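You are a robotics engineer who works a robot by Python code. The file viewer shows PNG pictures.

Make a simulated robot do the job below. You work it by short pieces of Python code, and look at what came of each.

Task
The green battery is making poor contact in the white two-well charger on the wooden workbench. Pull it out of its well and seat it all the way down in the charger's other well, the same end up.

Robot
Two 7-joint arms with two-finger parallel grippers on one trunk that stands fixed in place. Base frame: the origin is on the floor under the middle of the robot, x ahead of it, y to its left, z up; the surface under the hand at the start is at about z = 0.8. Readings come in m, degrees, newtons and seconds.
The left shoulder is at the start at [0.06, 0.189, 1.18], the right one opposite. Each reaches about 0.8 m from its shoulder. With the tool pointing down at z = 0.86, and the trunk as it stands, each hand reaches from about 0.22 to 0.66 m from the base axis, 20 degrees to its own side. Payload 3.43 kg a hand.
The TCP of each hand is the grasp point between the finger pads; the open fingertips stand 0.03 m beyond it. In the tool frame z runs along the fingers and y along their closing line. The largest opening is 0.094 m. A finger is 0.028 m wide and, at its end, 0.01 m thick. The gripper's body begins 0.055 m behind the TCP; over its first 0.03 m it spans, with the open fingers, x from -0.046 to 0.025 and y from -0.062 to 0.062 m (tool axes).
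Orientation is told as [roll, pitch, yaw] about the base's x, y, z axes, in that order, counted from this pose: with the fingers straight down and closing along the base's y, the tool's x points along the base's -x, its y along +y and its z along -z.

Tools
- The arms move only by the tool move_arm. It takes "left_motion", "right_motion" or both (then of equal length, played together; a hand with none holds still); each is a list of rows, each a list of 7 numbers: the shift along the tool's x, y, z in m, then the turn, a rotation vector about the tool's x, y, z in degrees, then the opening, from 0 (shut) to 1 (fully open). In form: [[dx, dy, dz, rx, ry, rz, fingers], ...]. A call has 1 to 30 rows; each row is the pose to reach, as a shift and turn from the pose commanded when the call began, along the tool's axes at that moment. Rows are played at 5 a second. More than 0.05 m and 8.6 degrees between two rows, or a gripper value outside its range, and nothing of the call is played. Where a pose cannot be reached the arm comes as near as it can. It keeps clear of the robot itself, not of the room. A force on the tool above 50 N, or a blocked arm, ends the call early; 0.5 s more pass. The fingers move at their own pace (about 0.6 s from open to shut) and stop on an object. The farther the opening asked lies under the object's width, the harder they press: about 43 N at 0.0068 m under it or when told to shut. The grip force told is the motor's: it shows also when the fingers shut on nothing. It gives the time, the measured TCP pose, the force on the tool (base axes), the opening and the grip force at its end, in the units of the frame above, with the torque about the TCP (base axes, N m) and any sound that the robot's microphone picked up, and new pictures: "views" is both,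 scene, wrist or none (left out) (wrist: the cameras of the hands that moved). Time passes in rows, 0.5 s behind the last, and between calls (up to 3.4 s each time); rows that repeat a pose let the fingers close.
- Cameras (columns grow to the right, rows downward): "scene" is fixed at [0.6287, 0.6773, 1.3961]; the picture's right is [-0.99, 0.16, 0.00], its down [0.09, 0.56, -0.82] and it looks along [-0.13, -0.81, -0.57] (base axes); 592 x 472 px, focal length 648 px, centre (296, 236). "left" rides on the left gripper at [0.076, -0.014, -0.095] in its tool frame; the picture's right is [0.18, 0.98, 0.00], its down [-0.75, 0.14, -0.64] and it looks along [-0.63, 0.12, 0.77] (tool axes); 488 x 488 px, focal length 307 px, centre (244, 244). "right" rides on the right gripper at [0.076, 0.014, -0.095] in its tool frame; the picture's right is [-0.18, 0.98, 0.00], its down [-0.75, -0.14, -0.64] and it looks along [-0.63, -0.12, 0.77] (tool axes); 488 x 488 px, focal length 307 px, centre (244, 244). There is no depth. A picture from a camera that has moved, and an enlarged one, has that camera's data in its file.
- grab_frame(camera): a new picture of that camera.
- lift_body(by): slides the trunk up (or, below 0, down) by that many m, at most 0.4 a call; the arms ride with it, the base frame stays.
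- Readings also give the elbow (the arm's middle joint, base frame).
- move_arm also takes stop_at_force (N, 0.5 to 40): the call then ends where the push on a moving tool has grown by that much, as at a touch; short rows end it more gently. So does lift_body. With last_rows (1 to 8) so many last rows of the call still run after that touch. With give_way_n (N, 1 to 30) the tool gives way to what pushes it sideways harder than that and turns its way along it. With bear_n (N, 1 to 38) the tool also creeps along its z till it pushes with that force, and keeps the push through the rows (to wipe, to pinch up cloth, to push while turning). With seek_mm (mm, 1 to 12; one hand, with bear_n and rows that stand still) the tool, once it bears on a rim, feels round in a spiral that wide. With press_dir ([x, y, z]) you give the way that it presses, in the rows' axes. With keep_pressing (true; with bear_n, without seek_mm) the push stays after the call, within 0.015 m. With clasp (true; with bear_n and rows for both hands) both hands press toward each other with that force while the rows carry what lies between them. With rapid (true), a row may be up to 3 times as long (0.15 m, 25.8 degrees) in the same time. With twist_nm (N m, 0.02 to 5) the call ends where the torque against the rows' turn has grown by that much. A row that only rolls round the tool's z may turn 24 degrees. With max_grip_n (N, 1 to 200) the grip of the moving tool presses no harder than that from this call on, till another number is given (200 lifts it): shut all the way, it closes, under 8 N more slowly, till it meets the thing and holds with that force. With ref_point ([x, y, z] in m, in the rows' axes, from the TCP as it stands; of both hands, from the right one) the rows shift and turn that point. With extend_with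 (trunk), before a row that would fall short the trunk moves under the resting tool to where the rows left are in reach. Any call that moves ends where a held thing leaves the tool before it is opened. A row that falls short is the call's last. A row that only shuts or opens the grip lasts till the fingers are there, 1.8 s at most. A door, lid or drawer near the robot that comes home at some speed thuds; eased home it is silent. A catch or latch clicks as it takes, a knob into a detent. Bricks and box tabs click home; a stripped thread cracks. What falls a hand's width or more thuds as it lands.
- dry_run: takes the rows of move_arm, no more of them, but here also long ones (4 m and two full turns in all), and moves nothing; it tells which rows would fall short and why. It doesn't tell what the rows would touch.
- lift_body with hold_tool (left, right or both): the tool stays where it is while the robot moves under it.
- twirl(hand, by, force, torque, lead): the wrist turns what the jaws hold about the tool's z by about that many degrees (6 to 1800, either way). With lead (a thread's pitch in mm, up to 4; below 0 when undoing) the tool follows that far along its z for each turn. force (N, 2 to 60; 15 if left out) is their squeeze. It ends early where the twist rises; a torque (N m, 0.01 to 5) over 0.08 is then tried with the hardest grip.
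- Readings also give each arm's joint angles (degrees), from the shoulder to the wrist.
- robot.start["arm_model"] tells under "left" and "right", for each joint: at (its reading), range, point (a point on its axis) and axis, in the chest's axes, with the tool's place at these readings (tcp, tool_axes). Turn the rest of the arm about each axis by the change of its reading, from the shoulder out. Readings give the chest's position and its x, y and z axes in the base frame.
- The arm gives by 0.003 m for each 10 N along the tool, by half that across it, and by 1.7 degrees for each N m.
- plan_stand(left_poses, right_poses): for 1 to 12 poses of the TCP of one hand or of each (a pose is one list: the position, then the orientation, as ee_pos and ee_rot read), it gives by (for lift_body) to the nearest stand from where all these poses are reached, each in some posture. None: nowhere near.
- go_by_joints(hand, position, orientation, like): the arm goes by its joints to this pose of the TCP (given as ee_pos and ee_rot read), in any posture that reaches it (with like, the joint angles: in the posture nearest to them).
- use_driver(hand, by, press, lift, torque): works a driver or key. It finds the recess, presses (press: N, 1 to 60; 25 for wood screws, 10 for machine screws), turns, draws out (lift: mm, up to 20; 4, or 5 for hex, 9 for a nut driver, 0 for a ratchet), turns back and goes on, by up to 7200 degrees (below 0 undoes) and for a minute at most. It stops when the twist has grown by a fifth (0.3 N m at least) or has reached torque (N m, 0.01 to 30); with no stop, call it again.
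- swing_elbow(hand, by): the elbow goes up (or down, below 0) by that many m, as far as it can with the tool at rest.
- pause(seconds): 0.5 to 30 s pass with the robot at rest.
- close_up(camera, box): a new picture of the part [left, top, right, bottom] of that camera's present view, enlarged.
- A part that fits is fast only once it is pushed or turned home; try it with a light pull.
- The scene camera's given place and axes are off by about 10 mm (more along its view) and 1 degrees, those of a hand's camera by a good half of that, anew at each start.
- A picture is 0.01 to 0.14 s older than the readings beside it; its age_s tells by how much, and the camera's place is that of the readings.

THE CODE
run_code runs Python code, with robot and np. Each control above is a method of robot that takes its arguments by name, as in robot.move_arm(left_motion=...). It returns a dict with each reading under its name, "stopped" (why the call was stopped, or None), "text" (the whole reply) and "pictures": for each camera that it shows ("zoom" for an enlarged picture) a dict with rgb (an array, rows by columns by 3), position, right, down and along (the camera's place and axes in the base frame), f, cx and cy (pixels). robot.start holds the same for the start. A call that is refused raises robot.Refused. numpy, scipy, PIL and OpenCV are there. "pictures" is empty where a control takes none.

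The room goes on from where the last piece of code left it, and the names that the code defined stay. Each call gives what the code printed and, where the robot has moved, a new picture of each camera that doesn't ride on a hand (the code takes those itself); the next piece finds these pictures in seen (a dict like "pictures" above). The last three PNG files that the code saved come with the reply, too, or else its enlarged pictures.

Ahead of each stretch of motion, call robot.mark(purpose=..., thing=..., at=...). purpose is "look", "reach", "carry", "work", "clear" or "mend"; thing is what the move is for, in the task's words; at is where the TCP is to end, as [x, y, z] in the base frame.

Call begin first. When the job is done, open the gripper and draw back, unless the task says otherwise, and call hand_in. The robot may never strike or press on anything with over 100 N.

Request:
begin()

```text
The code runs in /workdir/runs/start0.
clock: 0.0
left_ee_pos: [0.435, 0.3012, 1.119]
left_ee_rot: [0.0, 0.1, 0.0]
left_wrist_force: [-0.1, 1.0, -1.1]
left_wrist_torque: [0.0, -0.01, 0.02]
left_opening: 0.094
left_grasp_force: 0.1
left_joint angles: [16.8, 15.7, 13.1, 96.9, 0.0, 54.2, -16.8]
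left_elbow: [0.2041, 0.2289, 1.4547]
right_ee_pos: [0.4612, -0.152, 1.0754]
right_ee_rot: [-0.1, -0.1, 0.0]
right_wrist_force: [-0.4, -0.6, 0.2]
right_wrist_torque: [0.01, 0.02, 0.0]
right_opening: 0.0938
right_grasp_force: 0.1
right_joint angles: [-5.1, 13.5, 29.2, 86.8, 0.0, 50.4, 5.1]
right_elbow: [0.2304, -0.1738, 1.4289]
trunk travel left (down, up): [-0.752, 0.238]
chest position: [0.0009, 0.0009, 1.1805]
chest axes: [[1.0, 0.0004, -0.0016], [-0.0004, 1.0, -0.0004], [0.0016, 0.0004, 1.0]]
at 0 s; pictures: scene
```

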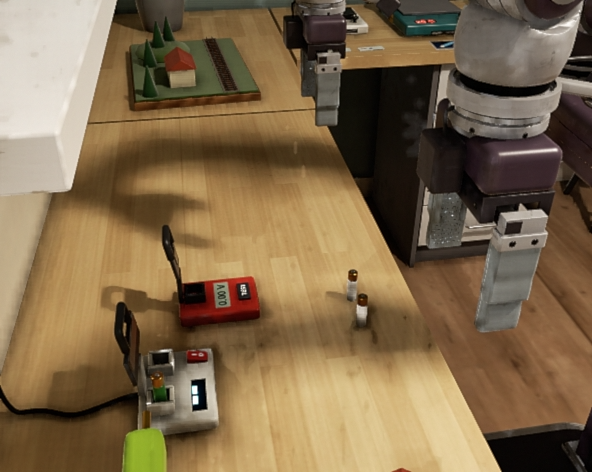

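```python
from PIL import Image
import numpy as np
def sv(p,n): Image.fromarray(np.asarray(p['rgb']).astype('uint8')).save(n)
r=robot.close_up(camera='scene',box=[100,290,240,450]); z0=r['pictures']['zoom']; sv(z0,'z0.png')
print({k:v for k,v in z0.items() if k!='rgb'}, z0['rgb'].shape)
r=robot.grab_frame(camera='left'); l0=r['pictures']['left']; sv(l0,'l0.png'); print({k:v for k,v in l0.items() if k!='rgb'})
r=robot.grab_frame(camera='right'); r0=r['pictures']['right']; sv(r0,'r0.png')
print(robot.start.keys()); print(robot.start['arm_model'])
s0=robot.start['pictures']['scene'];print({k:v for k,v in s0.items() if k!='rgb'})
```

```text
{'position': array([0.6287, 0.6773, 1.3961]), 'right': array([-0.987 ,  0.1606,  0.    ]), 'down': array([ 0.0919,  0.5649, -0.82  ]), 'along': array([-0.1317, -0.8094, -0.5723]), 'f': 1912.8, 'cx': 667.7, 'cy': -159.3, 'age_s': 0.112} (472, 592, 3)
{'position': array([0.3582, 0.287 , 1.2151]), 'right': array([-0.1846,  0.9828,  0.0013]), 'down': array([0.7539, 0.1407, 0.6418]), 'along': array([ 0.6306,  0.1195, -0.7669]), 'f': 307.3, 'cx': 244.0, 'cy': 244.0, 'age_s': 0.118}
dict_keys(['stopped', 'text', 'clock', 'left_ee_pos', 'left_ee_rot', 'left_wrist_force', 'left_wrist_torque', 'left_opening', 'left_grasp_force', 'left_joint angles', 'left_elbow', 'right_ee_pos', 'right_ee_rot', 'right_wrist_force', 'right_wrist_torque', 'right_opening', 'right_grasp_force', 'right_joint angles', 'right_elbow', 'trunk travel left (down, up)', 'chest position', 'chest axes', 'pictures', 'arm_model'])
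{'left': {'at': [16.78, 15.74, 13.09, 96.93, 0.01, 54.21, -16.76], 'range': [[-129.0, 129.0], [-18.0, 155.0], [-26.0, 95.0], [2.0, 147.0], [-164.0, 164.0], [-115.0, 55.0], [-172.0, 172.0]], 'point': [[0.0583, 0.1884, -0.0994], [0.0581, 0.1884, 0.0006], [0.0991, 0.2007, 0.1534], [0.2013, 0.2316, 0.276], [0.288, 0.2577, 0.2537], [0.4311, 0.3008, 0.1465], [0.4312, 0.3009, 0.0765]], 'axis': [[-0.0016, -0.0004, 1.0], [-0.2887, 0.9574, -0.0001], [-0.2887, 0.9574, -0.0001], [-0.2887, 0.9574, -0.0001], [-0.7779, -0.2345, 0.583], [-0.2888, 0.9574, -0.0002], [-0.0022, -0.0005, 1.0]], 'slides': [False, False, False, False, False, False, False], 'tcp': [0.4315, 0.3009, -0.0585], 'tool_axes': [[-1.0, -0.0003, -0.0022], [-0.0004, 1.0, 0.0005], [0.0022, 0.0005, -1.0]]}, 'right': {'at': [-5.13, 13.54, 29.22, 86.81, -0.01, 50.39, 5.11], 'range': [[-129.0, 129.0], [-18.0, 155.0], [-26.0, 95.0], [2.0, 147.0], [-164.0, 164.0], [-115.0, 55.0], [-172.0, 172.0]], 'point': [[0.0583, -0.1893, -0.0996], [0.0581, -0.1893, 0.0004], [0.0949, -0.186, 0.1548], [0.2274, -0.1742, 0.2481], [0.3159, -0.1662, 0.2198], [0.4574, -0.1535, 0.1029], [0.4575, -0.1535, 0.0329]], 'axis': [[0.0016, 0.0004, -1.0], [-0.0893, 0.996, 0.0003], [-0.0893, 0.996, 0.0003], [-0.0893, 0.996, 0.0003], [0.7688, 0.0691, -0.6357], [-0.0894, 0.996, 0.0001], [0.0024, 0.0003, -1.0]], 'slides': [False, False, False, False, False, False, False], 'tcp': [0.4578, -0.1534, -0.1021], 'tool_axes': [[-1.0, -0.0004, -0.0024], [-0.0004, 1.0, 0.0003], [0.0024, 0.0003, -1.0]]}}
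{'position': array([0.6287, 0.6773, 1.3961]), 'right': array([-0.987 ,  0.1606,  0.    ]), 'down': array([ 0.0919,  0.5649, -0.82  ]), 'along': array([-0.1317, -0.8094, -0.5723]), 'f': 648.4, 'cx': 296.0, 'cy': 236.0, 'age_s': 0.112}
at 0 s; pictures: z0.png, l0.png, r0.png
```

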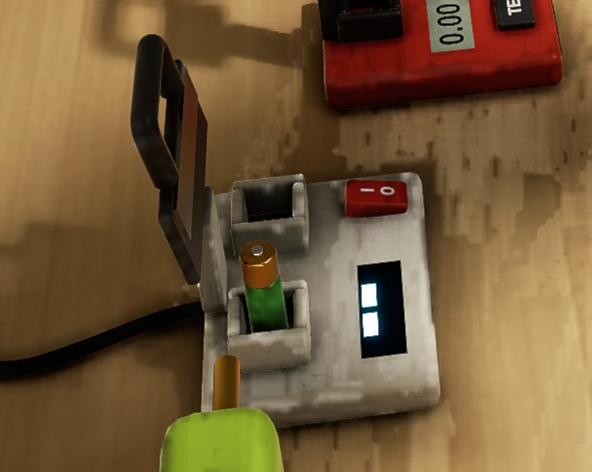

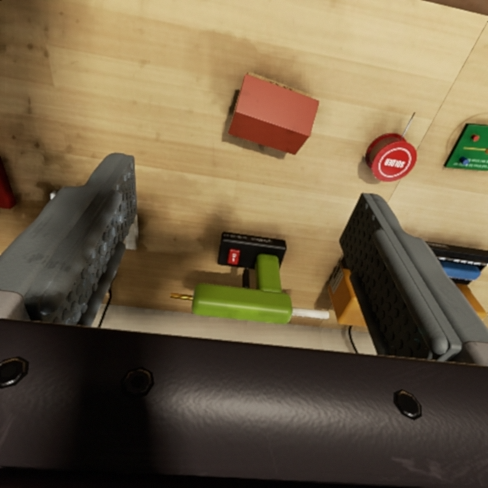

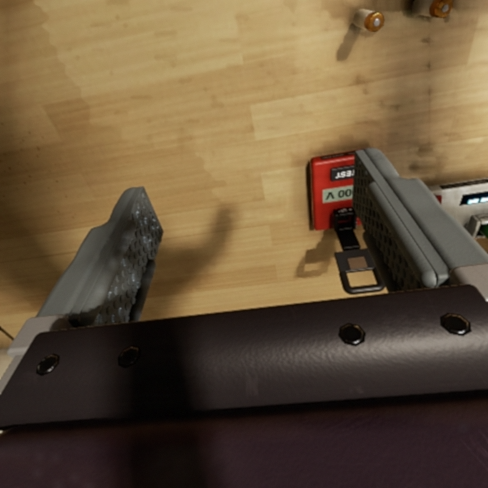

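```python
def ray(p,u,v):
    d=np.array(p['along'])+np.array(p['right'])*(u-p['cx'])/p['f']+np.array(p['down'])*(v-p['cy'])/p['f']
    return np.array(p['position']),d/np.linalg.norm(d)
def atz(p,u,v,z):
    o,d=ray(p,u,v); return o+d*(z-o[2])/d[2]
def proj(p,X):
    d=np.array(X)-np.array(p['position']); a=d@np.array(p['along'])
    return np.array([p['cx']+p['f']*(d@np.array(p['right']))/a,p['cy']+p['f']*(d@np.array(p['down']))/a])
def tri(*obs):
    A=np.zeros((3,3));b=np.zeros(3)
    for p,u,v in obs:
        o,d=ray(p,u,v);M=np.eye(3)-np.outer(d,d);A+=M;b+=M@o
    X=np.linalg.solve(A,b)
    return X,[np.round(proj(p,X)-[u,v],1) for p,u,v in obs]
np.set_printoptions(precision=4,suppress=True)
for z in (0.8,0.83,0.86,0.88):
    print(z,'batt',atz(z0,258,251,z),'well2',atz(z0,268,198,z),'corner',atz(z0,438,405,z))
print('white batt1',tri((s0,353,272),(r0,375,20)))
print('white batt2',tri((s0,363,297),(r0,441,8)))
z1=robot.close_up(camera='scene',box=[115,335,215,415])['pictures']['zoom']; sv(z1,'z1.png')
z2=robot.close_up(camera='right',box=[388,150,488,250])['pictures']['zoom']; sv(z2,'z2.png')
z3=robot.close_up(camera='left',box=[0,140,240,380])['pictures']['zoom']; sv(z3,'z3.png')
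```

```text
0.8 batt [0.7079 0.1016 0.8   ] well2 [0.7041 0.0714 0.8   ] corner [0.6389 0.1926 0.8   ]
0.83 batt [0.7039 0.1305 0.83  ] well2 [0.7003 0.1019 0.83  ] corner [0.6384 0.217  0.83  ]
0.86 batt [0.6999 0.1595 0.86  ] well2 [0.6965 0.1324 0.86  ] corner [0.6379 0.2414 0.86  ]
0.88 batt [0.6973 0.1788 0.88  ] well2 [0.6939 0.1527 0.88  ] corner [0.6375 0.2577 0.88  ]
white batt1 (array([ 0.4309, -0.0256,  0.8272]), [array([1. , 0.1]), array([-0.6,  1.9])])
white batt2 (array([0.4316, 0.0309, 0.8285]), [array([ 0.3, -0. ]), array([-0.2,  0.6])])
at 0 s; pictures: z1.png, z2.png, z3.png
```

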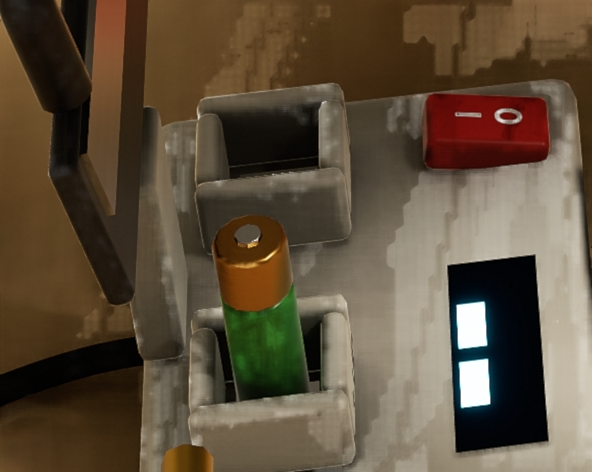

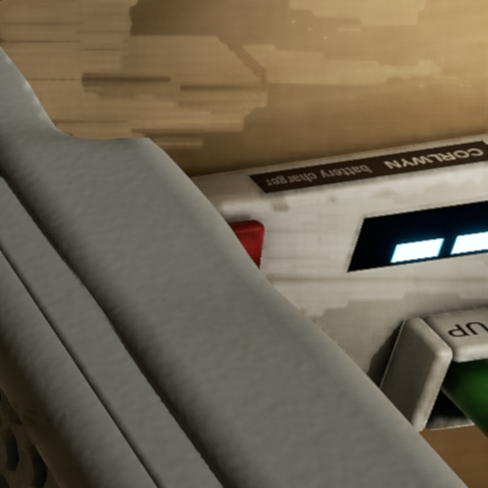

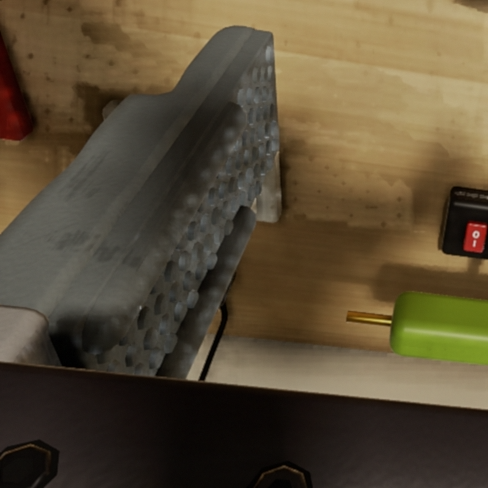

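```python
print('led1',tri((z1,471,325),(z2,418,250)))
print('disp corner',tri((z1,448,266),(z2,348,271)))
print('disp corner2',tri((z1,535,255),(z2,365,218)))
print('nozzle',tri((z0,227,357),(z3,347,317)))
z4=robot.close_up(camera='scene',box=[90,210,290,370])['pictures']['zoom']; sv(z4,'z4.png')
z5=robot.close_up(camera='right',box=[290,130,470,310])['pictures']['zoom']; sv(z5,'z5.png')
z6=robot.close_up(camera='scene',box=[0,0,592,472])['pictures']['zoom']; sv(z6,'z6.png')
```

```text
led1 (array([0.6656, 0.1348, 0.8042]), [array([-13.4,  -6.7]), array([  4.5, -10.5])])
disp corner (array([0.6698, 0.1175, 0.8036]), [array([-13.4,  -7. ]), array([  4.3, -10.7])])
disp corner2 (array([0.652 , 0.1176, 0.8037]), [array([-13.3,  -6.5]), array([  4.5, -10.8])])
nozzle (array([0.7053, 0.2525, 0.9216]), [array([-13.7, -23. ]), array([ 9.3, -8.2])])
at 0 s; pictures: z4.png, z5.png, z6.png
```

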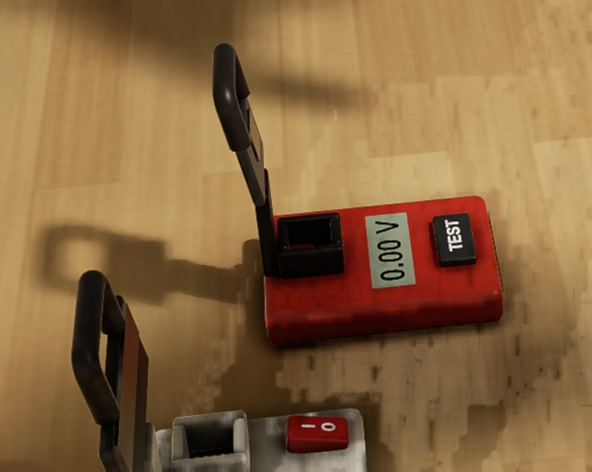

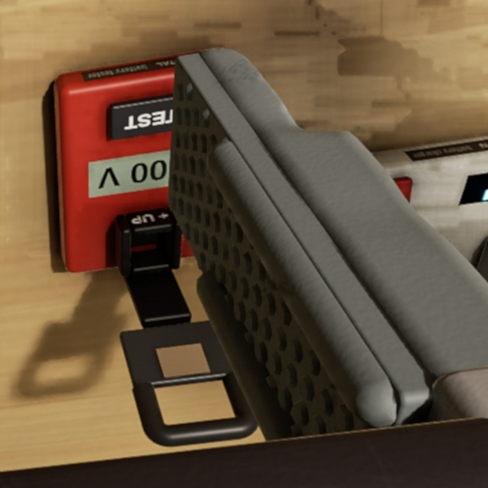

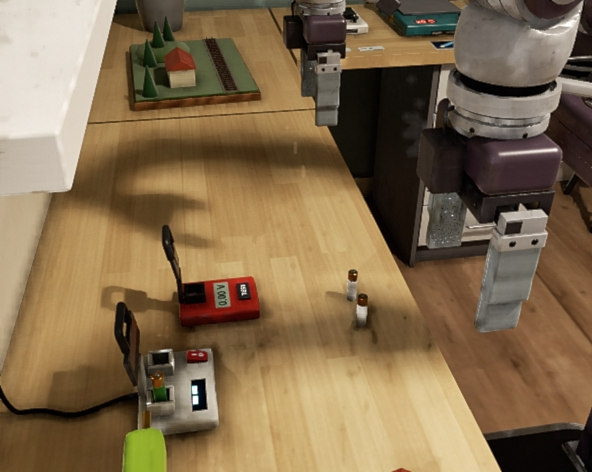

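```python
for n,(u,v) in dict(d1=(448,266),d2=(535,255),d3=(548,441),d4=(456,452)).items(): print(n,atz(z1,u,v,0.804))
print('well1 base near', atz(z1,354,463,0.804),'well2 base near',atz(z1,350,237,0.804),atz(z1,205,253,0.804),'plate base',atz(z1,183,356,0.804),atz(z1,142,360,0.804))
for z in (0.815,0.82,0.825):
    print(z,'w1',[atz(z1,u,v,z) for u,v in [(190,311),(346,294),(353,390),(188,409)]])
    print(z,'w2',[atz(z1,u,v,z) for u,v in [(197,99),(343,83),(348,169),(196,186)]])
for z in (0.84,0.845,0.85,0.855): print(z,atz(z1,249,238,z))
for z in (0.9,0.92,0.94): print(z,'lid top',atz(z0,150,40,z),atz(z0,143,125,z))
from scipy.spatial.transform import Rotation as Rot
R0=np.diag([-1.,1,-1])
def Rof(rpy): return Rot.from_euler('xyz',rpy,degrees=True).as_matrix()@R0
print(Rof([0,-30,0]))
print(robot.plan_stand(left_poses=[[0.69,0.145,0.855,0,-30,0],[0.69,0.10,0.855,0,-30,0],[0.69,0.10,0.90,0,-30,0],[0.62,0.145,0.96,0,-30,0]])['text'])
```

```text
d1 [0.6671 0.1202 0.804 ]
d2 [0.6493 0.12   0.804 ]
d3 [0.6491 0.169  0.804 ]
d4 [0.6669 0.1689 0.804 ]
well1 base near [0.6866 0.1684 0.804 ] well2 base near [0.6869 0.1089 0.804 ] [0.7164 0.1086 0.804 ] plate base [0.7201 0.1357 0.804 ] [0.7282 0.1355 0.804 ]
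0.815 w1 [array([0.7173, 0.1343, 0.815 ]), array([0.6867, 0.1347, 0.815 ]), array([0.6855, 0.1598, 0.815 ]), array([0.7171, 0.1594, 0.815 ])]
0.815 w2 [array([0.7174, 0.0748, 0.815 ]), array([0.6869, 0.075 , 0.815 ]), array([0.686 , 0.1004, 0.815 ]), array([0.717 , 0.1002, 0.815 ])]
0.82 w1 [array([0.7166, 0.1389, 0.82  ]), array([0.6862, 0.1394, 0.82  ]), array([0.6851, 0.1642, 0.82  ]), array([0.7163, 0.1639, 0.82  ])]
0.82 w2 [array([0.7166, 0.08  , 0.82  ]), array([0.6864, 0.0802, 0.82  ]), array([0.6855, 0.1053, 0.82  ]), array([0.7162, 0.1051, 0.82  ])]
0.825 w1 [array([0.7158, 0.1436, 0.825 ]), array([0.6857, 0.1441, 0.825 ]), array([0.6846, 0.1687, 0.825 ]), array([0.7156, 0.1683, 0.825 ])]
0.825 w2 [array([0.7158, 0.0852, 0.825 ]), array([0.6859, 0.0854, 0.825 ]), array([0.685 , 0.1103, 0.825 ]), array([0.7155, 0.1101, 0.825 ])]
0.84 [0.7027 0.1406 0.84  ]
0.845 [0.702  0.1454 0.845 ]
0.85 [0.7014 0.1502 0.85  ]
0.855 [0.7007 0.1551 0.855 ]
0.9 lid top [0.7381 0.0784 0.9   ] [0.7378 0.1274 0.9   ]
0.92 lid top [0.7337 0.1026 0.92  ] [0.7334 0.1495 0.92  ]
0.94 lid top [0.7293 0.1267 0.94  ] [0.729  0.1717 0.94  ]
[[-0.866  0.     0.5  ]
 [ 0.     1.     0.   ]
 [-0.5    0.    -0.866]]
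by: -0.1
at 0 s; pictures: scene
```

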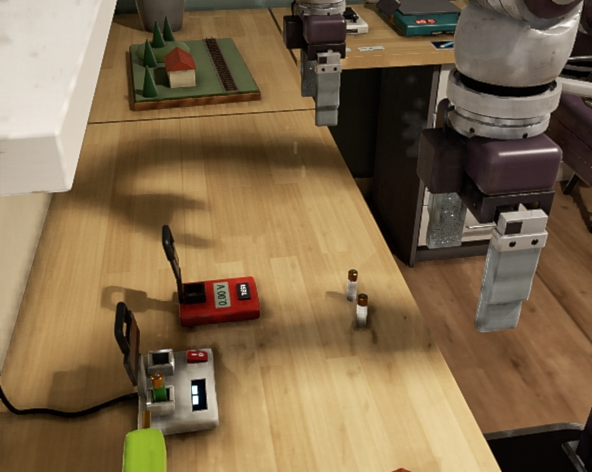

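```python
def rows_to(p0,Rc,pts,Rs,gs):
    rows=[]
    for p,R,g in zip(pts,Rs,gs):
        d=Rc.T@(np.array(p)-p0); rv=Rot.from_matrix(Rc.T@R).as_rotvec(degrees=True)
        rows.append([float(x) for x in (*d,*rv,g)])
    return rows
P0=np.array(robot.start['left_ee_pos']);RC=Rof(robot.start['left_ee_rot'])
for t in (25,30,35,40,45):
    print(t,robot.plan_stand(left_poses=[[0.69,0.155,0.855,0,-t,0],[0.69,0.095,0.855,0,-t,0],[0.69,0.095,0.90,0,-t,0],[0.62,0.155,0.94,0,-t,0]])['text'])
    R=Rof([0,-t,0])
    print(robot.dry_run(left_motion=rows_to(P0,RC,[[0.62,0.155,0.94],[0.69,0.155,0.855],[0.69,0.155,0.89],[0.69,0.095,0.89],[0.69,0.095,0.85]],[R]*5,[0.5]*5))['text'])
```

```text
25 by: -0.1
every row is in reach
30 by: -0.1
every row is in reach
35 by: -0.1
every row is in reach
40 by: -0.1
every row is in reach
45 by: -0.1
every row is in reach
at 0 s; pictures: scene
```

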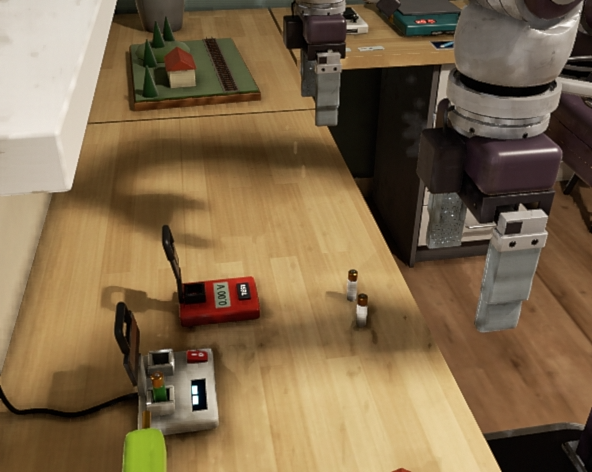

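```python
from scipy.spatial.transform import Slerp
S={'p':P0.copy(),'R':RC.copy(),'g':1.0}
def show(r):
    print({k:r[k] for k in ('stopped','clock','left_ee_pos','left_ee_rot','left_wrist_force','left_wrist_torque','left_opening','left_grasp_force','left_joint angles','chest position') if k in r})
def ease(n): 
    t=np.arange(1,n+1)/n; return t*t*(3-2*t)
def go(p,R=None,g=None,n=6,lin=False,**kw):
    p=np.array(p,float); R=S['R'] if R is None else R; g=S['g'] if g is None else g
    s=np.arange(1,n+1)/n if lin else ease(n)
    sl=Slerp([0,1],Rot.from_matrix([S['R'],R]))
    rows=rows_to(S['p'],S['R'],[S['p']+(p-S['p'])*k for k in s],[sl(min(k,1)).as_matrix() for k in s],[S['g']+(g-S['g'])*k for k in s])
    r=robot.move_arm(left_motion=rows,**kw)
    S.update(p=p,R=R,g=g)
    if r['stopped']: S['p']=np.array(r['left_ee_pos'])
    show(r); return r
RT=Rof([0,-30,0])
robot.mark(purpose='reach',thing='green battery',at=[0.688,0.155,0.862])
r=go([0.64,0.155,0.945],RT,0.7,n=14,views='both')
l1=r['pictures']['left']; s1=r['pictures']['scene']; sv(l1,'l1.png')
c=proj(l1,[0.70,0.126,0.84]);print(c)
a1=robot.close_up(camera='left',box=[int(c[0]-90),int(c[1]-90),int(c[0]+90),int(c[1]+90)])['pictures']['zoom']; sv(a1,'a1.png')
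b1=robot.close_up(camera='scene',box=[100,260,300,420])['pictures']['zoom']; sv(b1,'b1.png')
r1=r
```

```text
{'stopped': None, 'clock': 4.0, 'left_ee_pos': [0.6395, 0.1547, 0.9479], 'left_ee_rot': [0.1, -30.0, 0.1], 'left_wrist_force': [-0.4, -0.7, -0.1], 'left_wrist_torque': [0.01, 0.03, -0.02], 'left_opening': 0.0669, 'left_grasp_force': 0.1, 'left_joint angles': [-4.1, 47.3, 21.5, 71.8, -13.0, 9.6, 16.4], 'chest position': [0.0016, 0.0004, 1.1797]}
[200.9679 121.3681]
at 4 s; pictures: scene, l1.png, a1.png, b1.png
```

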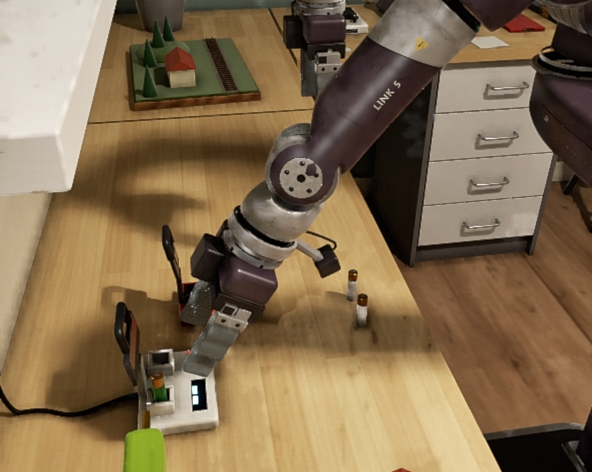

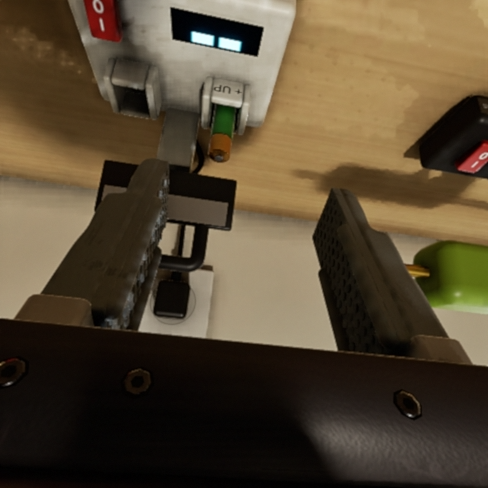

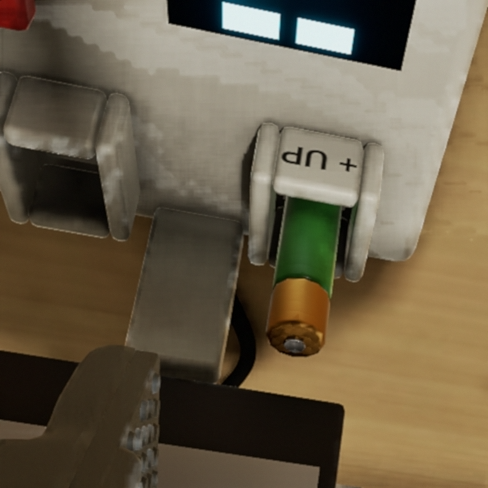

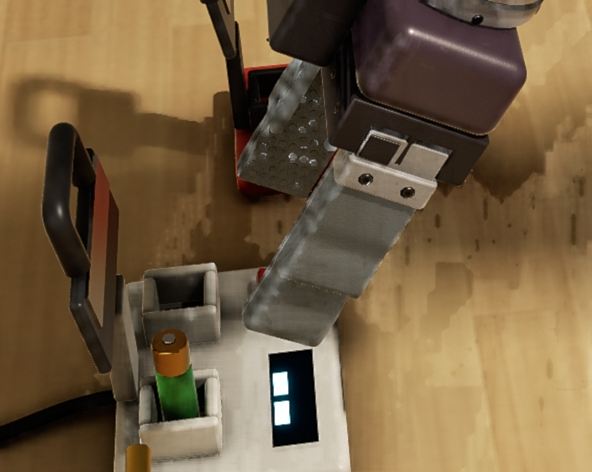

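```python
def cu(cam,box,n,scale=2):
    p=robot.close_up(camera=cam,box=[int(b) for b in box])['pictures']['zoom']
    im=Image.fromarray(np.asarray(p['rgb']).astype('uint8')); im=im.resize((im.width*scale,im.height*scale),Image.LANCZOS)
    a=(255*(np.asarray(im)/255.)**0.75).astype('uint8'); Image.fromarray(a).save(n)
    q=dict(p); q['rgb']=a; q['f']=p['f']*scale; q['cx']=p['cx']*scale; q['cy']=p['cy']*scale
    return q
a2=cu('left',[95,0,275,180],'a2.png')
a3=cu('left',[120,90,380,350],'a3.png')
b2=cu('scene',[120,295,270,420],'b2.png')
print(tri((z1,249,236),(a1,293,346)))
```

```text
(array([0.7048, 0.1461, 0.8565]), [array([-22.4, -35.7]), array([ 22.5, -22. ])])
at 4 s; pictures: a2.png, a3.png, b2.png
```

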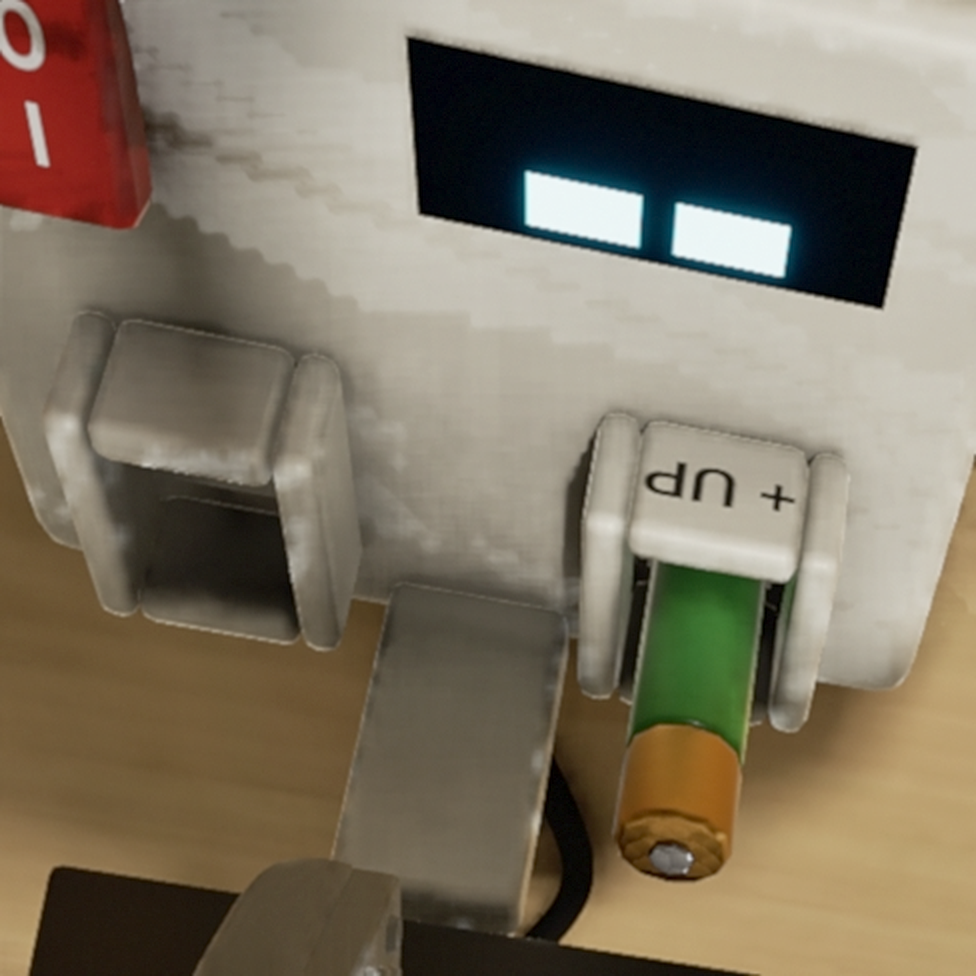

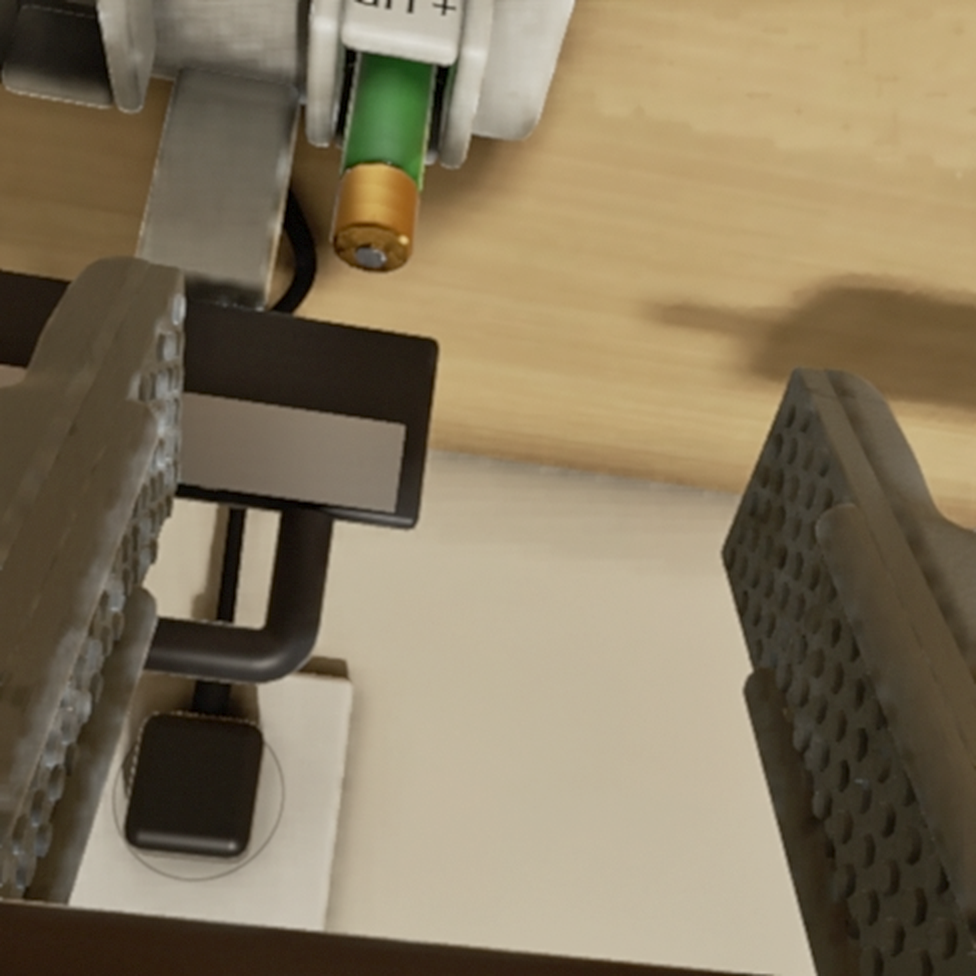

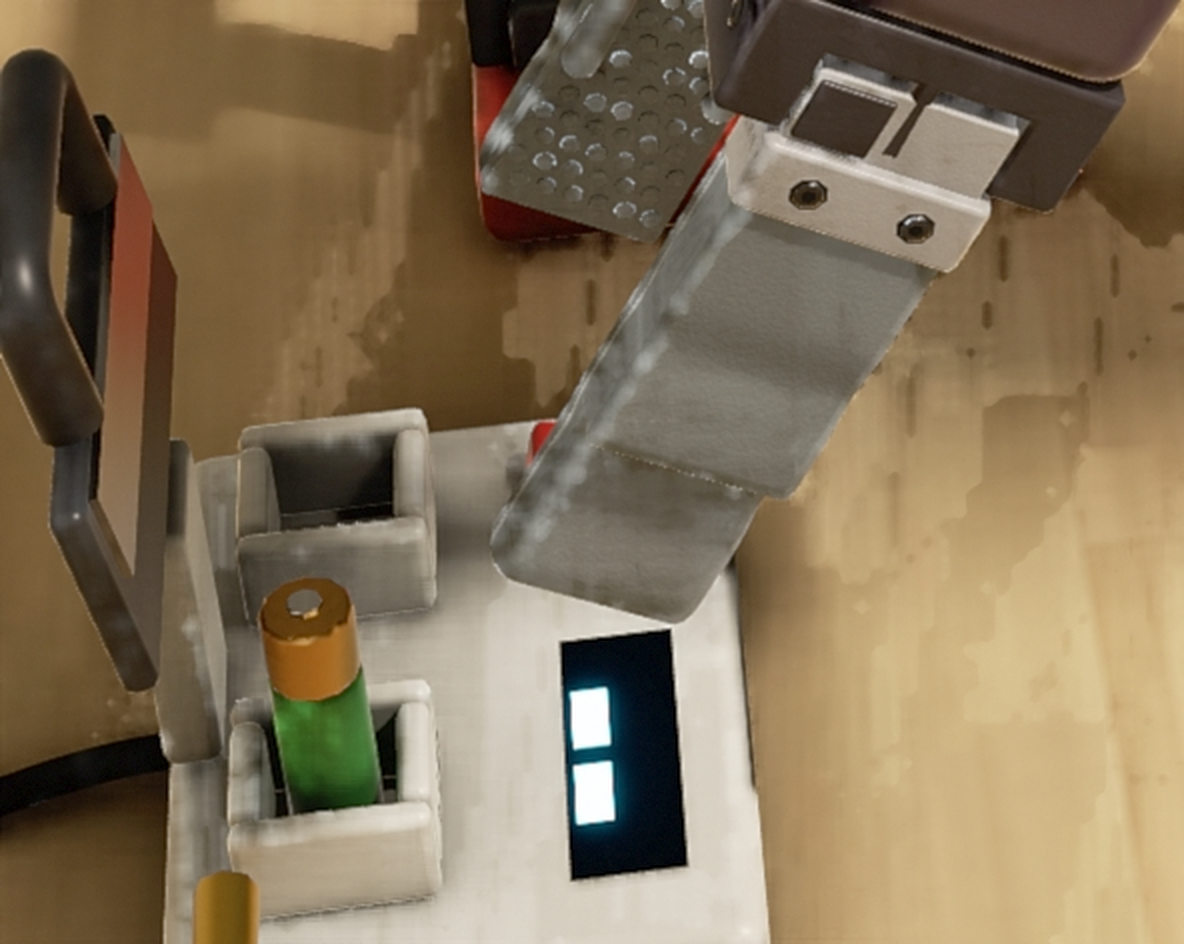

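```python
from scipy.optimize import least_squares
def pose(r,h='left'): return np.array(r[h+'_ee_pos']),Rof(r[h+'_ee_rot'])
T0=pose(robot.start);T0r=pose(robot.start,'right');T1=pose(r1)
def corr(p,kind,T,x):
    i={'s':0,'l':6,'r':12}[kind]; dt=x[i:i+3]; dr=x[i+3:i+6]
    if kind!='s': dt=T[1]@dt; dr=T[1]@dr
    M=Rot.from_rotvec(dr).as_matrix(); q=dict(p)
    q['position']=np.array(p['position'])+dt
    for k in('right','down','along'): q[k]=M@np.array(p[k])
    return q
# (pic,kind,T,name or known point,u,v,sigma in metres)
def tip(T,sx,sy,g): return ('tip',T,sx,sy,g)
OBS=[(a3,'l',T1,tip(T1,1,1,.0669),795,369,.0006),(a3,'l',T1,tip(T1,-1,1,.0669),722,552,.0006),(a3,'l',T1,tip(T1,1,-1,.0669),184,268,.0006),(a3,'l',T1,tip(T1,-1,-1,.0669),181,470,.001),
(l0,'l',T0,tip(T0,1,1,.094),362,193,.001),(l0,'l',T0,tip(T0,-1,1,.094),339,241,.001),(z3,'l',T0,tip(T0,1,-1,.094),273,32,.001),
(b2,'s',None,tip(T1,-1,-1,.0669),482,192,.0007),(b2,'s',None,tip(T1,1,-1,.0669),655,241,.0007),
(b2,'s',None,'d1',560,642,.0003),(a2,'l',T1,'d1',420,213,.0003),(z2,'r',T0r,'d1',348,271,.0005),
(b2,'s',None,'d2',670,629,.0003),(a2,'l',T1,'d2',407,36,.0003),(z2,'r',T0r,'d2',365,218,.0005),
(b2,'s',None,'d3',688,865,.0003),(a2,'l',T1,'d3',917,147,.0003),
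(b2,'s',None,'d4',571,880,.0003),(a2,'l',T1,'d4',883,309,.0003),
(b2,'s',None,'nub',303,601,.0003),(a2,'l',T1,'nub',671,860,.0003),
(b2,'s',None,'c1',135,573,.0005),(a3,'l',T1,'c1',405,425,.0005),(b2,'s',None,'c2',98,497,.0005),(a3,'l',T1,'c2',395,513,.0005),
(s0,'s',None,'wb1',353,272,.0015),(r0,'r',T0r,'wb1',375,20,.0015),(s0,'s',None,'wb2',363,297,.0015),(r0,'r',T0r,'wb2',441,8,.0015)]
def solve(OBS):
    names=sorted({o[3] for o in OBS if isinstance(o[3],str)})
    x0=np.concatenate([np.zeros(21)]+[tri(*[(o[0],o[4],o[5]) for o in OBS if isinstance(o[3],str) and o[3]==n])[0] for n in names])
    def f(x):
        res=list(x[:21]/np.array([.008]*3+[.015]*3+([.004]*3+[.009]*3)*2+[.001,.0007,.0007]))
        P={n:x[21+3*i:24+3*i] for i,n in enumerate(names)}
        for p,k,T,n,u,v,s in OBS:
            q=corr(p,k,T,x)
            if isinstance(n,str): X=P[n]
            else: _,TT,sx,sy,g=n; X=TT[0]+TT[1]@np.array([sx*(.0135+x[18]),sy*(g/2+x[19]),.03+x[20]])
            dist=(X-q['position'])@q['along']
            res+=list((proj(q,X)-[u,v])*dist/q['f']/s)
        zs=[P[n][2] for n in('d1','d2','d3','d4')]; res+=list((np.array(zs)-np.mean(zs))/.0002)
        return np.array(res)
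    s=least_squares(f,x0,x_scale=.01); sd=np.sqrt(np.diag(np.linalg.inv(s.jac.T@s.jac)))
    print('cost',s.cost,'max',np.abs(s.fun).max()); print(s.x[:18].reshape(3,6),s.x[18:21])
    for i,n in enumerate(names): print(n,s.x[21+3*i:24+3*i],sd[21+3*i:24+3*i])
    return s.x,{n:s.x[21+3*i:24+3*i] for i,n in enumerate(names)}
X,PT=solve(OBS)
A2=corr(a2,'l',T1,X);B2=corr(b2,'s',None,X)
print('w1 front +y top',tri((A2,822,562),(B2,425,808)),'\nw1 front -y top',tri((A2,605,522),(B2,420,688)))
print('w2 front +y top',tri((A2,293,468),(B2,418,524)),'\nw2 front -y top',tri((A2,64,425),(B2,413,417)))
print('w1 back +y top',tri((A2,790,720),(B2,240,832)),'\nw1 back -y top',tri((A2,596,688),(B2,242,708)))
print('w2 back +y top',tri((A2,322,638),(B2,246,545)),'\nw2 back -y top',tri((A2,119,605),(B2,249,435)))
```

```text
cost 10.976442026555796 max 1.8923661035017671
[[ 0.     -0.0027  0.002  -0.0234  0.0022 -0.0021]
 [-0.0051 -0.0011  0.0076  0.002  -0.0003  0.0056]
 [-0.002  -0.0012 -0.0001  0.002  -0.0037  0.0001]] [ 0.      0.001  -0.0002]
c1 [0.7198 0.1498 0.8895] [0.001  0.0007 0.0011]
c2 [0.7228 0.1502 0.9055] [0.001  0.0007 0.001 ]
d1 [0.6646 0.1045 0.82  ] [0.0011 0.0009 0.0015]
d2 [0.647  0.1044 0.82  ] [0.001  0.0009 0.0015]
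d3 [0.6467 0.1541 0.82  ] [0.0011 0.0007 0.0014]
d4 [0.6644 0.1542 0.8201] [0.0011 0.0007 0.0014]
nub [0.6986 0.1397 0.8704] [0.0009 0.0006 0.0011]
wb1 [ 0.4303 -0.0348  0.8511] [0.002  0.0023 0.0033]
wb2 [0.4312 0.019  0.8493] [0.0019 0.0022 0.003 ]
w1 front +y top (array([0.6842, 0.1521, 0.837 ]), [array([-1.6,  1.9]), array([1.3, 1.1])]) 
w1 front -y top (array([0.685 , 0.1269, 0.8364]), [array([-0.9,  1.2]), array([0.8, 0.6])])
w2 front +y top (array([0.685 , 0.092 , 0.8371]), [array([-0.6,  0.9]), array([0.5, 0.4])]) 
w2 front -y top (array([0.6857, 0.0669, 0.8367]), [array([-1.3,  1.6]), array([0.8, 1.1])])
w1 back +y top (array([0.7114, 0.1524, 0.837 ]), [array([-1.3,  1.5]), array([1.2, 1.1])]) 
w1 back -y top (array([0.7119, 0.1271, 0.8369]), [array([-0.2,  0.3]), array([0.3, 0.1])])
w2 back +y top (array([0.712 , 0.0921, 0.8369]), [array([-0.8,  1. ]), array([0.6, 0.8])]) 
w2 back -y top (array([0.7121, 0.0671, 0.8373]), [array([-0.3,  0.5]), array([0.3, 0.3])])
at 4 s; pictures: none, as the robot has not moved
```

```python
S['p']=np.array(r1['left_ee_pos'])
def path(pts,gs=None,**kw):
    gs=[S['g']]*len(pts) if gs is None else gs
    r=robot.move_arm(left_motion=rows_to(S['p'],S['R'],pts,[S['R']]*len(pts),gs),**kw)
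    S.update(p=np.array(pts[-1],float),g=gs[-1])
    if r['stopped']: S['p']=np.array(r['left_ee_pos'])
    show(r); return r
def bez(C,s):
    C=[np.array(c,float) for c in C]
    while len(C)>1: C=[a*(1-s)+b*s for a,b in zip(C[:-1],C[1:])]
    return C[0]
G=np.array([0.6845,0.1397,0.877])
robot.mark(purpose='reach',thing='green battery',at=G.tolist())
e=ease(9)
r2=path([bez([S['p'],G-0.04*RT[:,2],G],s) for s in e],[0.7+(0.38-0.7)*min(1,s*1.4) for s in e],views='both')
T2=pose(r2); l2=r2['pictures']['left']; sv(l2,'l2.png')
a4=cu('left',[140,110,340,310],'a4.png')
b4=cu('scene',[110,310,260,435],'b4.png')
```

```text
{'stopped': None, 'clock': 6.2, 'left_ee_pos': [0.6847, 0.1396, 0.8748], 'left_ee_rot': [-0.2, -30.3, 0.2], 'left_wrist_force': [0.9, -0.2, 0.1], 'left_wrist_torque': [-0.03, -0.02, -0.02], 'left_opening': 0.0361, 'left_grasp_force': 0.0, 'left_joint angles': [-5.3, 67.8, 15.2, 53.1, -11.4, 13.9, 15.9], 'chest position': [0.0019, 0.0004, 1.1797]}
at 6 s; pictures: scene, l2.png, a4.png, b4.png
```

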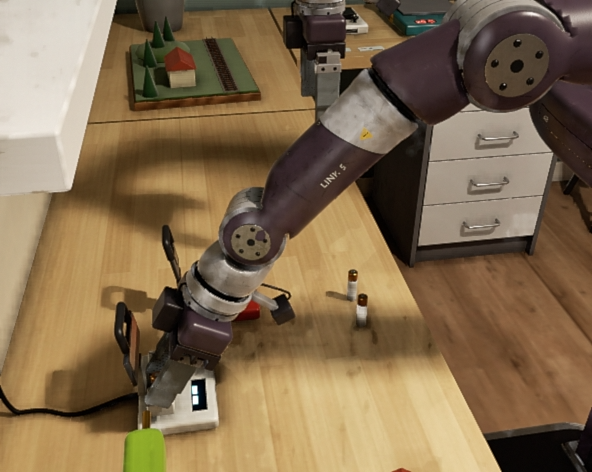

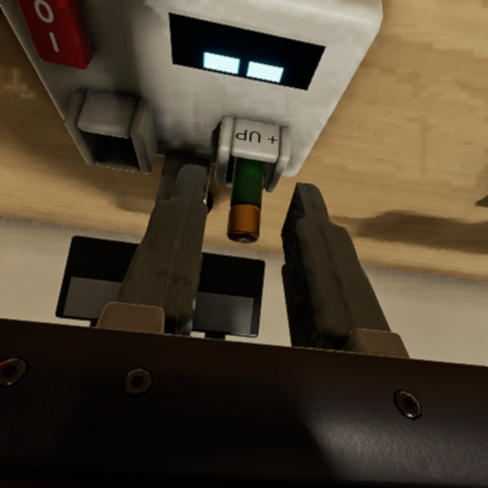

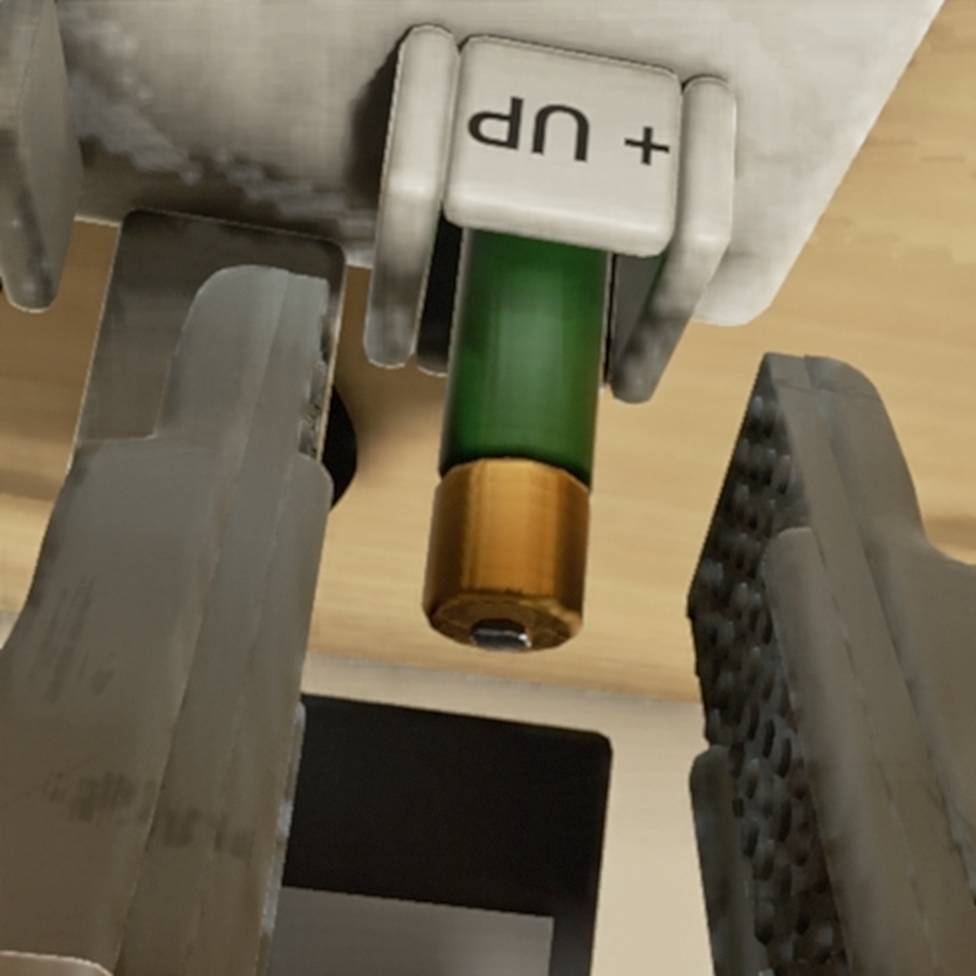

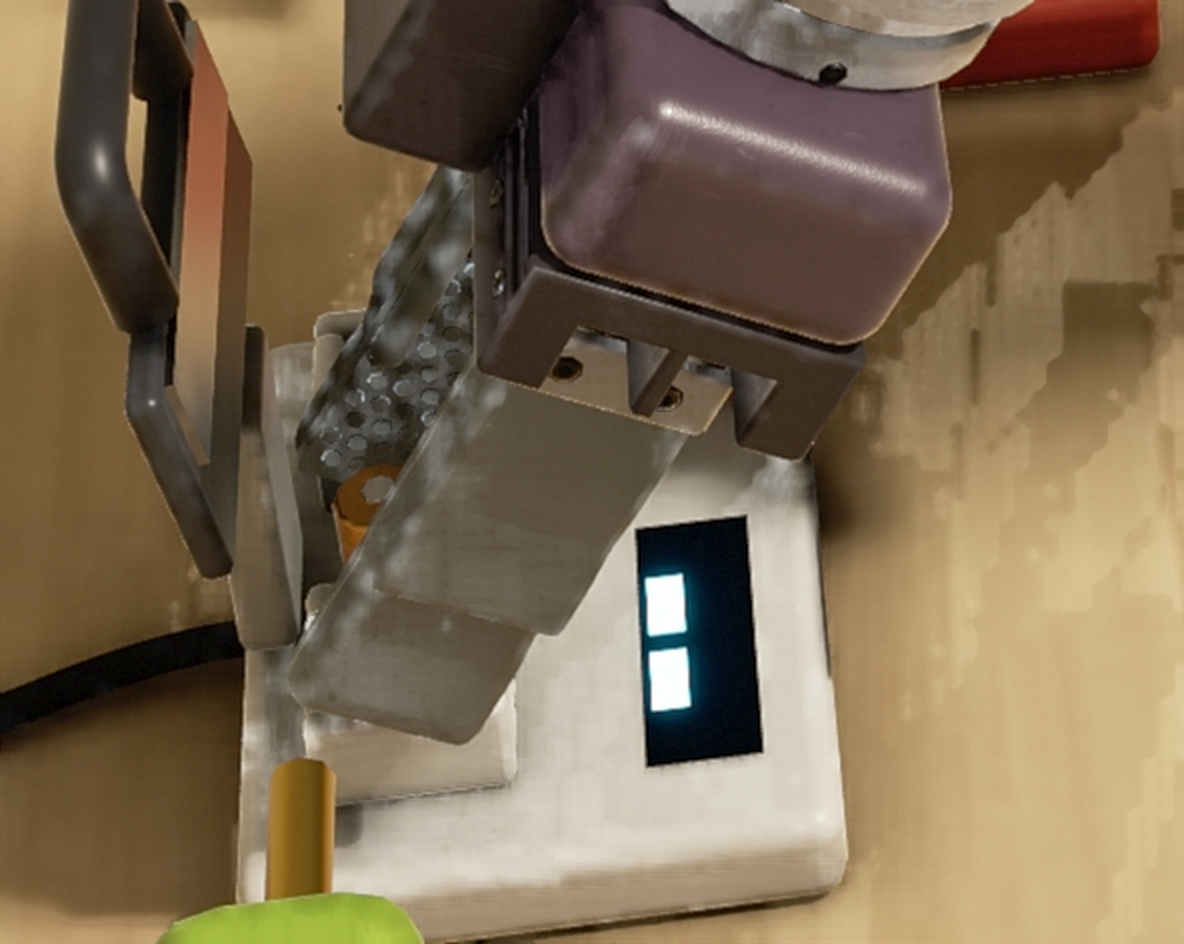

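```python
A4=corr(a4,'l',T2,X);B4=corr(b4,'s',None,X)
print(proj(A4,PT['nub']),proj(B4,PT['nub']),proj(A4,PT['c1']))
for sx in(1,-1):
  for sy in(1,-1): 
    W=T2[0]+T2[1]@np.array([sx*.0135,sy*.019,.03]);print(sx,sy,W,proj(A4,W),proj(B4,W))
OBS2=OBS+[(a4,'l',T2,'nub',500,640,.0003),(a4,'l',T2,'c1',552,918,.0005),(a4,'l',T2,tip(T2,1,1,.0361),765,352,.0006),(a4,'l',T2,tip(T2,-1,1,.0361),687,610,.0006),(a4,'l',T2,tip(T2,1,-1,.0361),327,278,.0006),
(b4,'s',None,tip(T2,-1,-1,.0361),298,462,.001),
(l2,'l',T2,'d1',173,63,.0005),(l2,'l',T2,'d2',168.5,12,.0005),(l2,'l',T2,'d3',326,46,.0005),(l2,'l',T2,'d4',307,90.5,.0005)]
X2,PT2=solve(OBS2)
print('nub in tool',T2[1].T@(PT2['nub']-T2[0]))
a5=cu('left',[60,0,320,260],'a5.png')
```

```text
[523.1809 655.9134] [378.5197 487.9794] [572.3833 931.7423]
1 1 [0.6881 0.1585 0.842 ] [784.2641 342.6438] [471.4758 708.2161]
1 -1 [0.6882 0.1205 0.8421] [349.2732 269.9073] [470.5413 520.9199]
-1 1 [0.7115 0.1586 0.8557] [703.1234 585.4874] [299.0421 664.2717]
-1 -1 [0.7115 0.1206 0.8558] [317.5131 528.851 ] [305.3164 476.1138]
cost 30.227324275098045 max 2.6888528874669557
[[ 0.0028  0.0008  0.0043 -0.0239  0.008  -0.0025]
 [-0.0056  0.0027  0.0066  0.0242  0.0104  0.012 ]
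 [-0.0006 -0.0022 -0.0001  0.0039 -0.0017  0.0025]] [ 0.0002  0.001  -0.0002]
c1 [0.7202 0.1489 0.8877] [0.0008 0.0004 0.0008]
c2 [0.7232 0.1495 0.9039] [0.0008 0.0006 0.0009]
d1 [0.664  0.1029 0.8178] [0.0008 0.0005 0.001 ]
d2 [0.6463 0.1029 0.8178] [0.0008 0.0005 0.001 ]
d3 [0.6461 0.1533 0.8179] [0.0008 0.0004 0.001 ]
d4 [0.6639 0.1532 0.8179] [0.0008 0.0004 0.001 ]
nub [0.6987 0.1388 0.8686] [0.0007 0.0003 0.0007]
wb1 [ 0.4284 -0.0367  0.8511] [0.0018 0.0022 0.003 ]
wb2 [0.4293 0.0172 0.8489] [0.0017 0.0021 0.0027]
nub in tool [-0.009  -0.0008  0.0124]
at 6 s; pictures: a5.png
```

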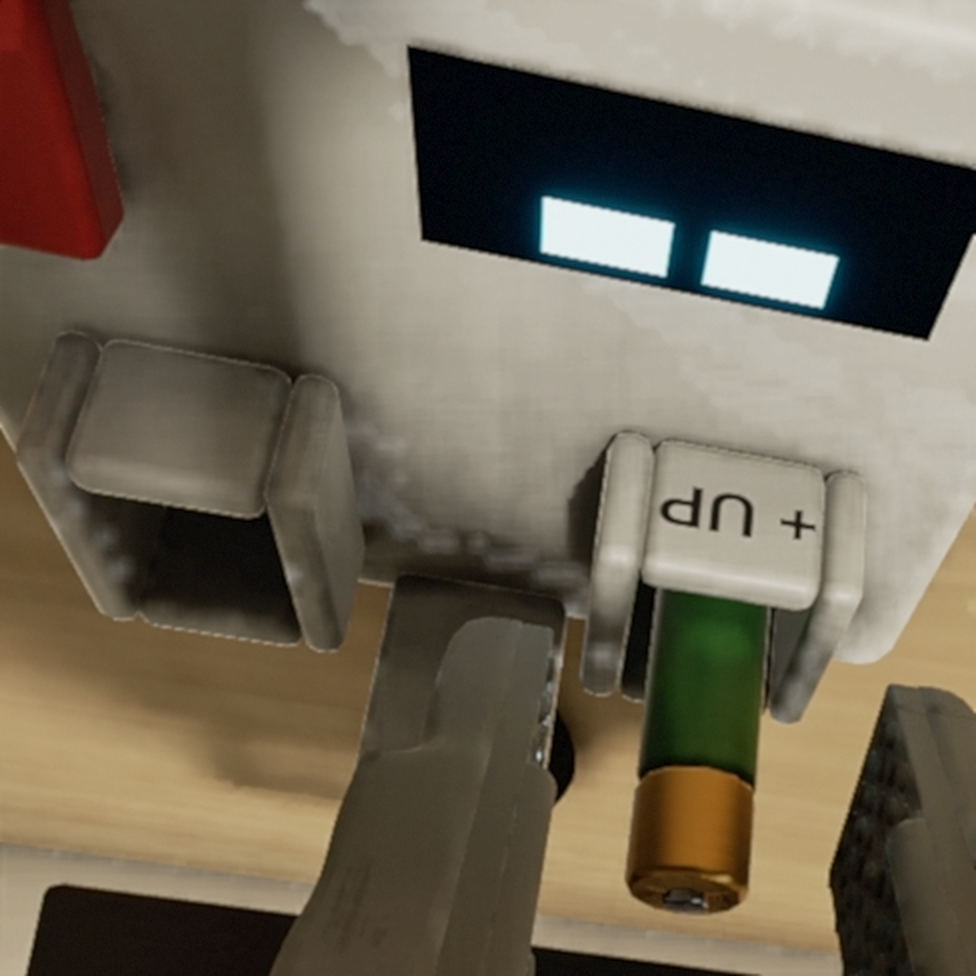

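```python
def camR(p): return np.array([p['right'],p['down'],p['along']]).T
Rct=T0[1].T@camR(l0); pct=T0[1].T@(np.array(l0['position'])-T0[0])
def Tof(p):
    R=camR(p)@Rct.T; R=Rot.from_matrix(R).as_matrix(); return np.array(p['position'])-R@pct,R
for n,p in dict(l1=l1,a2=a2,l2=l2,a4=a4,a5=a5).items():
    t=Tof(p);print(n,t[0],Rot.from_matrix(t[1]@R0).as_euler('xyz',degrees=True))
print(robot.grab_frame(camera='left')['text'])
```

```text
l1 [0.6403 0.1557 0.9456] [  0.1228 -29.9659   0.0096]
a2 [0.6403 0.1557 0.9456] [  0.1228 -29.9659   0.0096]
l2 [0.6857 0.139  0.8742] [ -0.1375 -30.263    0.2006]
a4 [0.6857 0.139  0.8742] [ -0.1375 -30.263    0.2006]
a5 [0.6857 0.139  0.8742] [ -0.1375 -30.263    0.2006]
taken
at 6 s; pictures: none, as the robot has not moved
```

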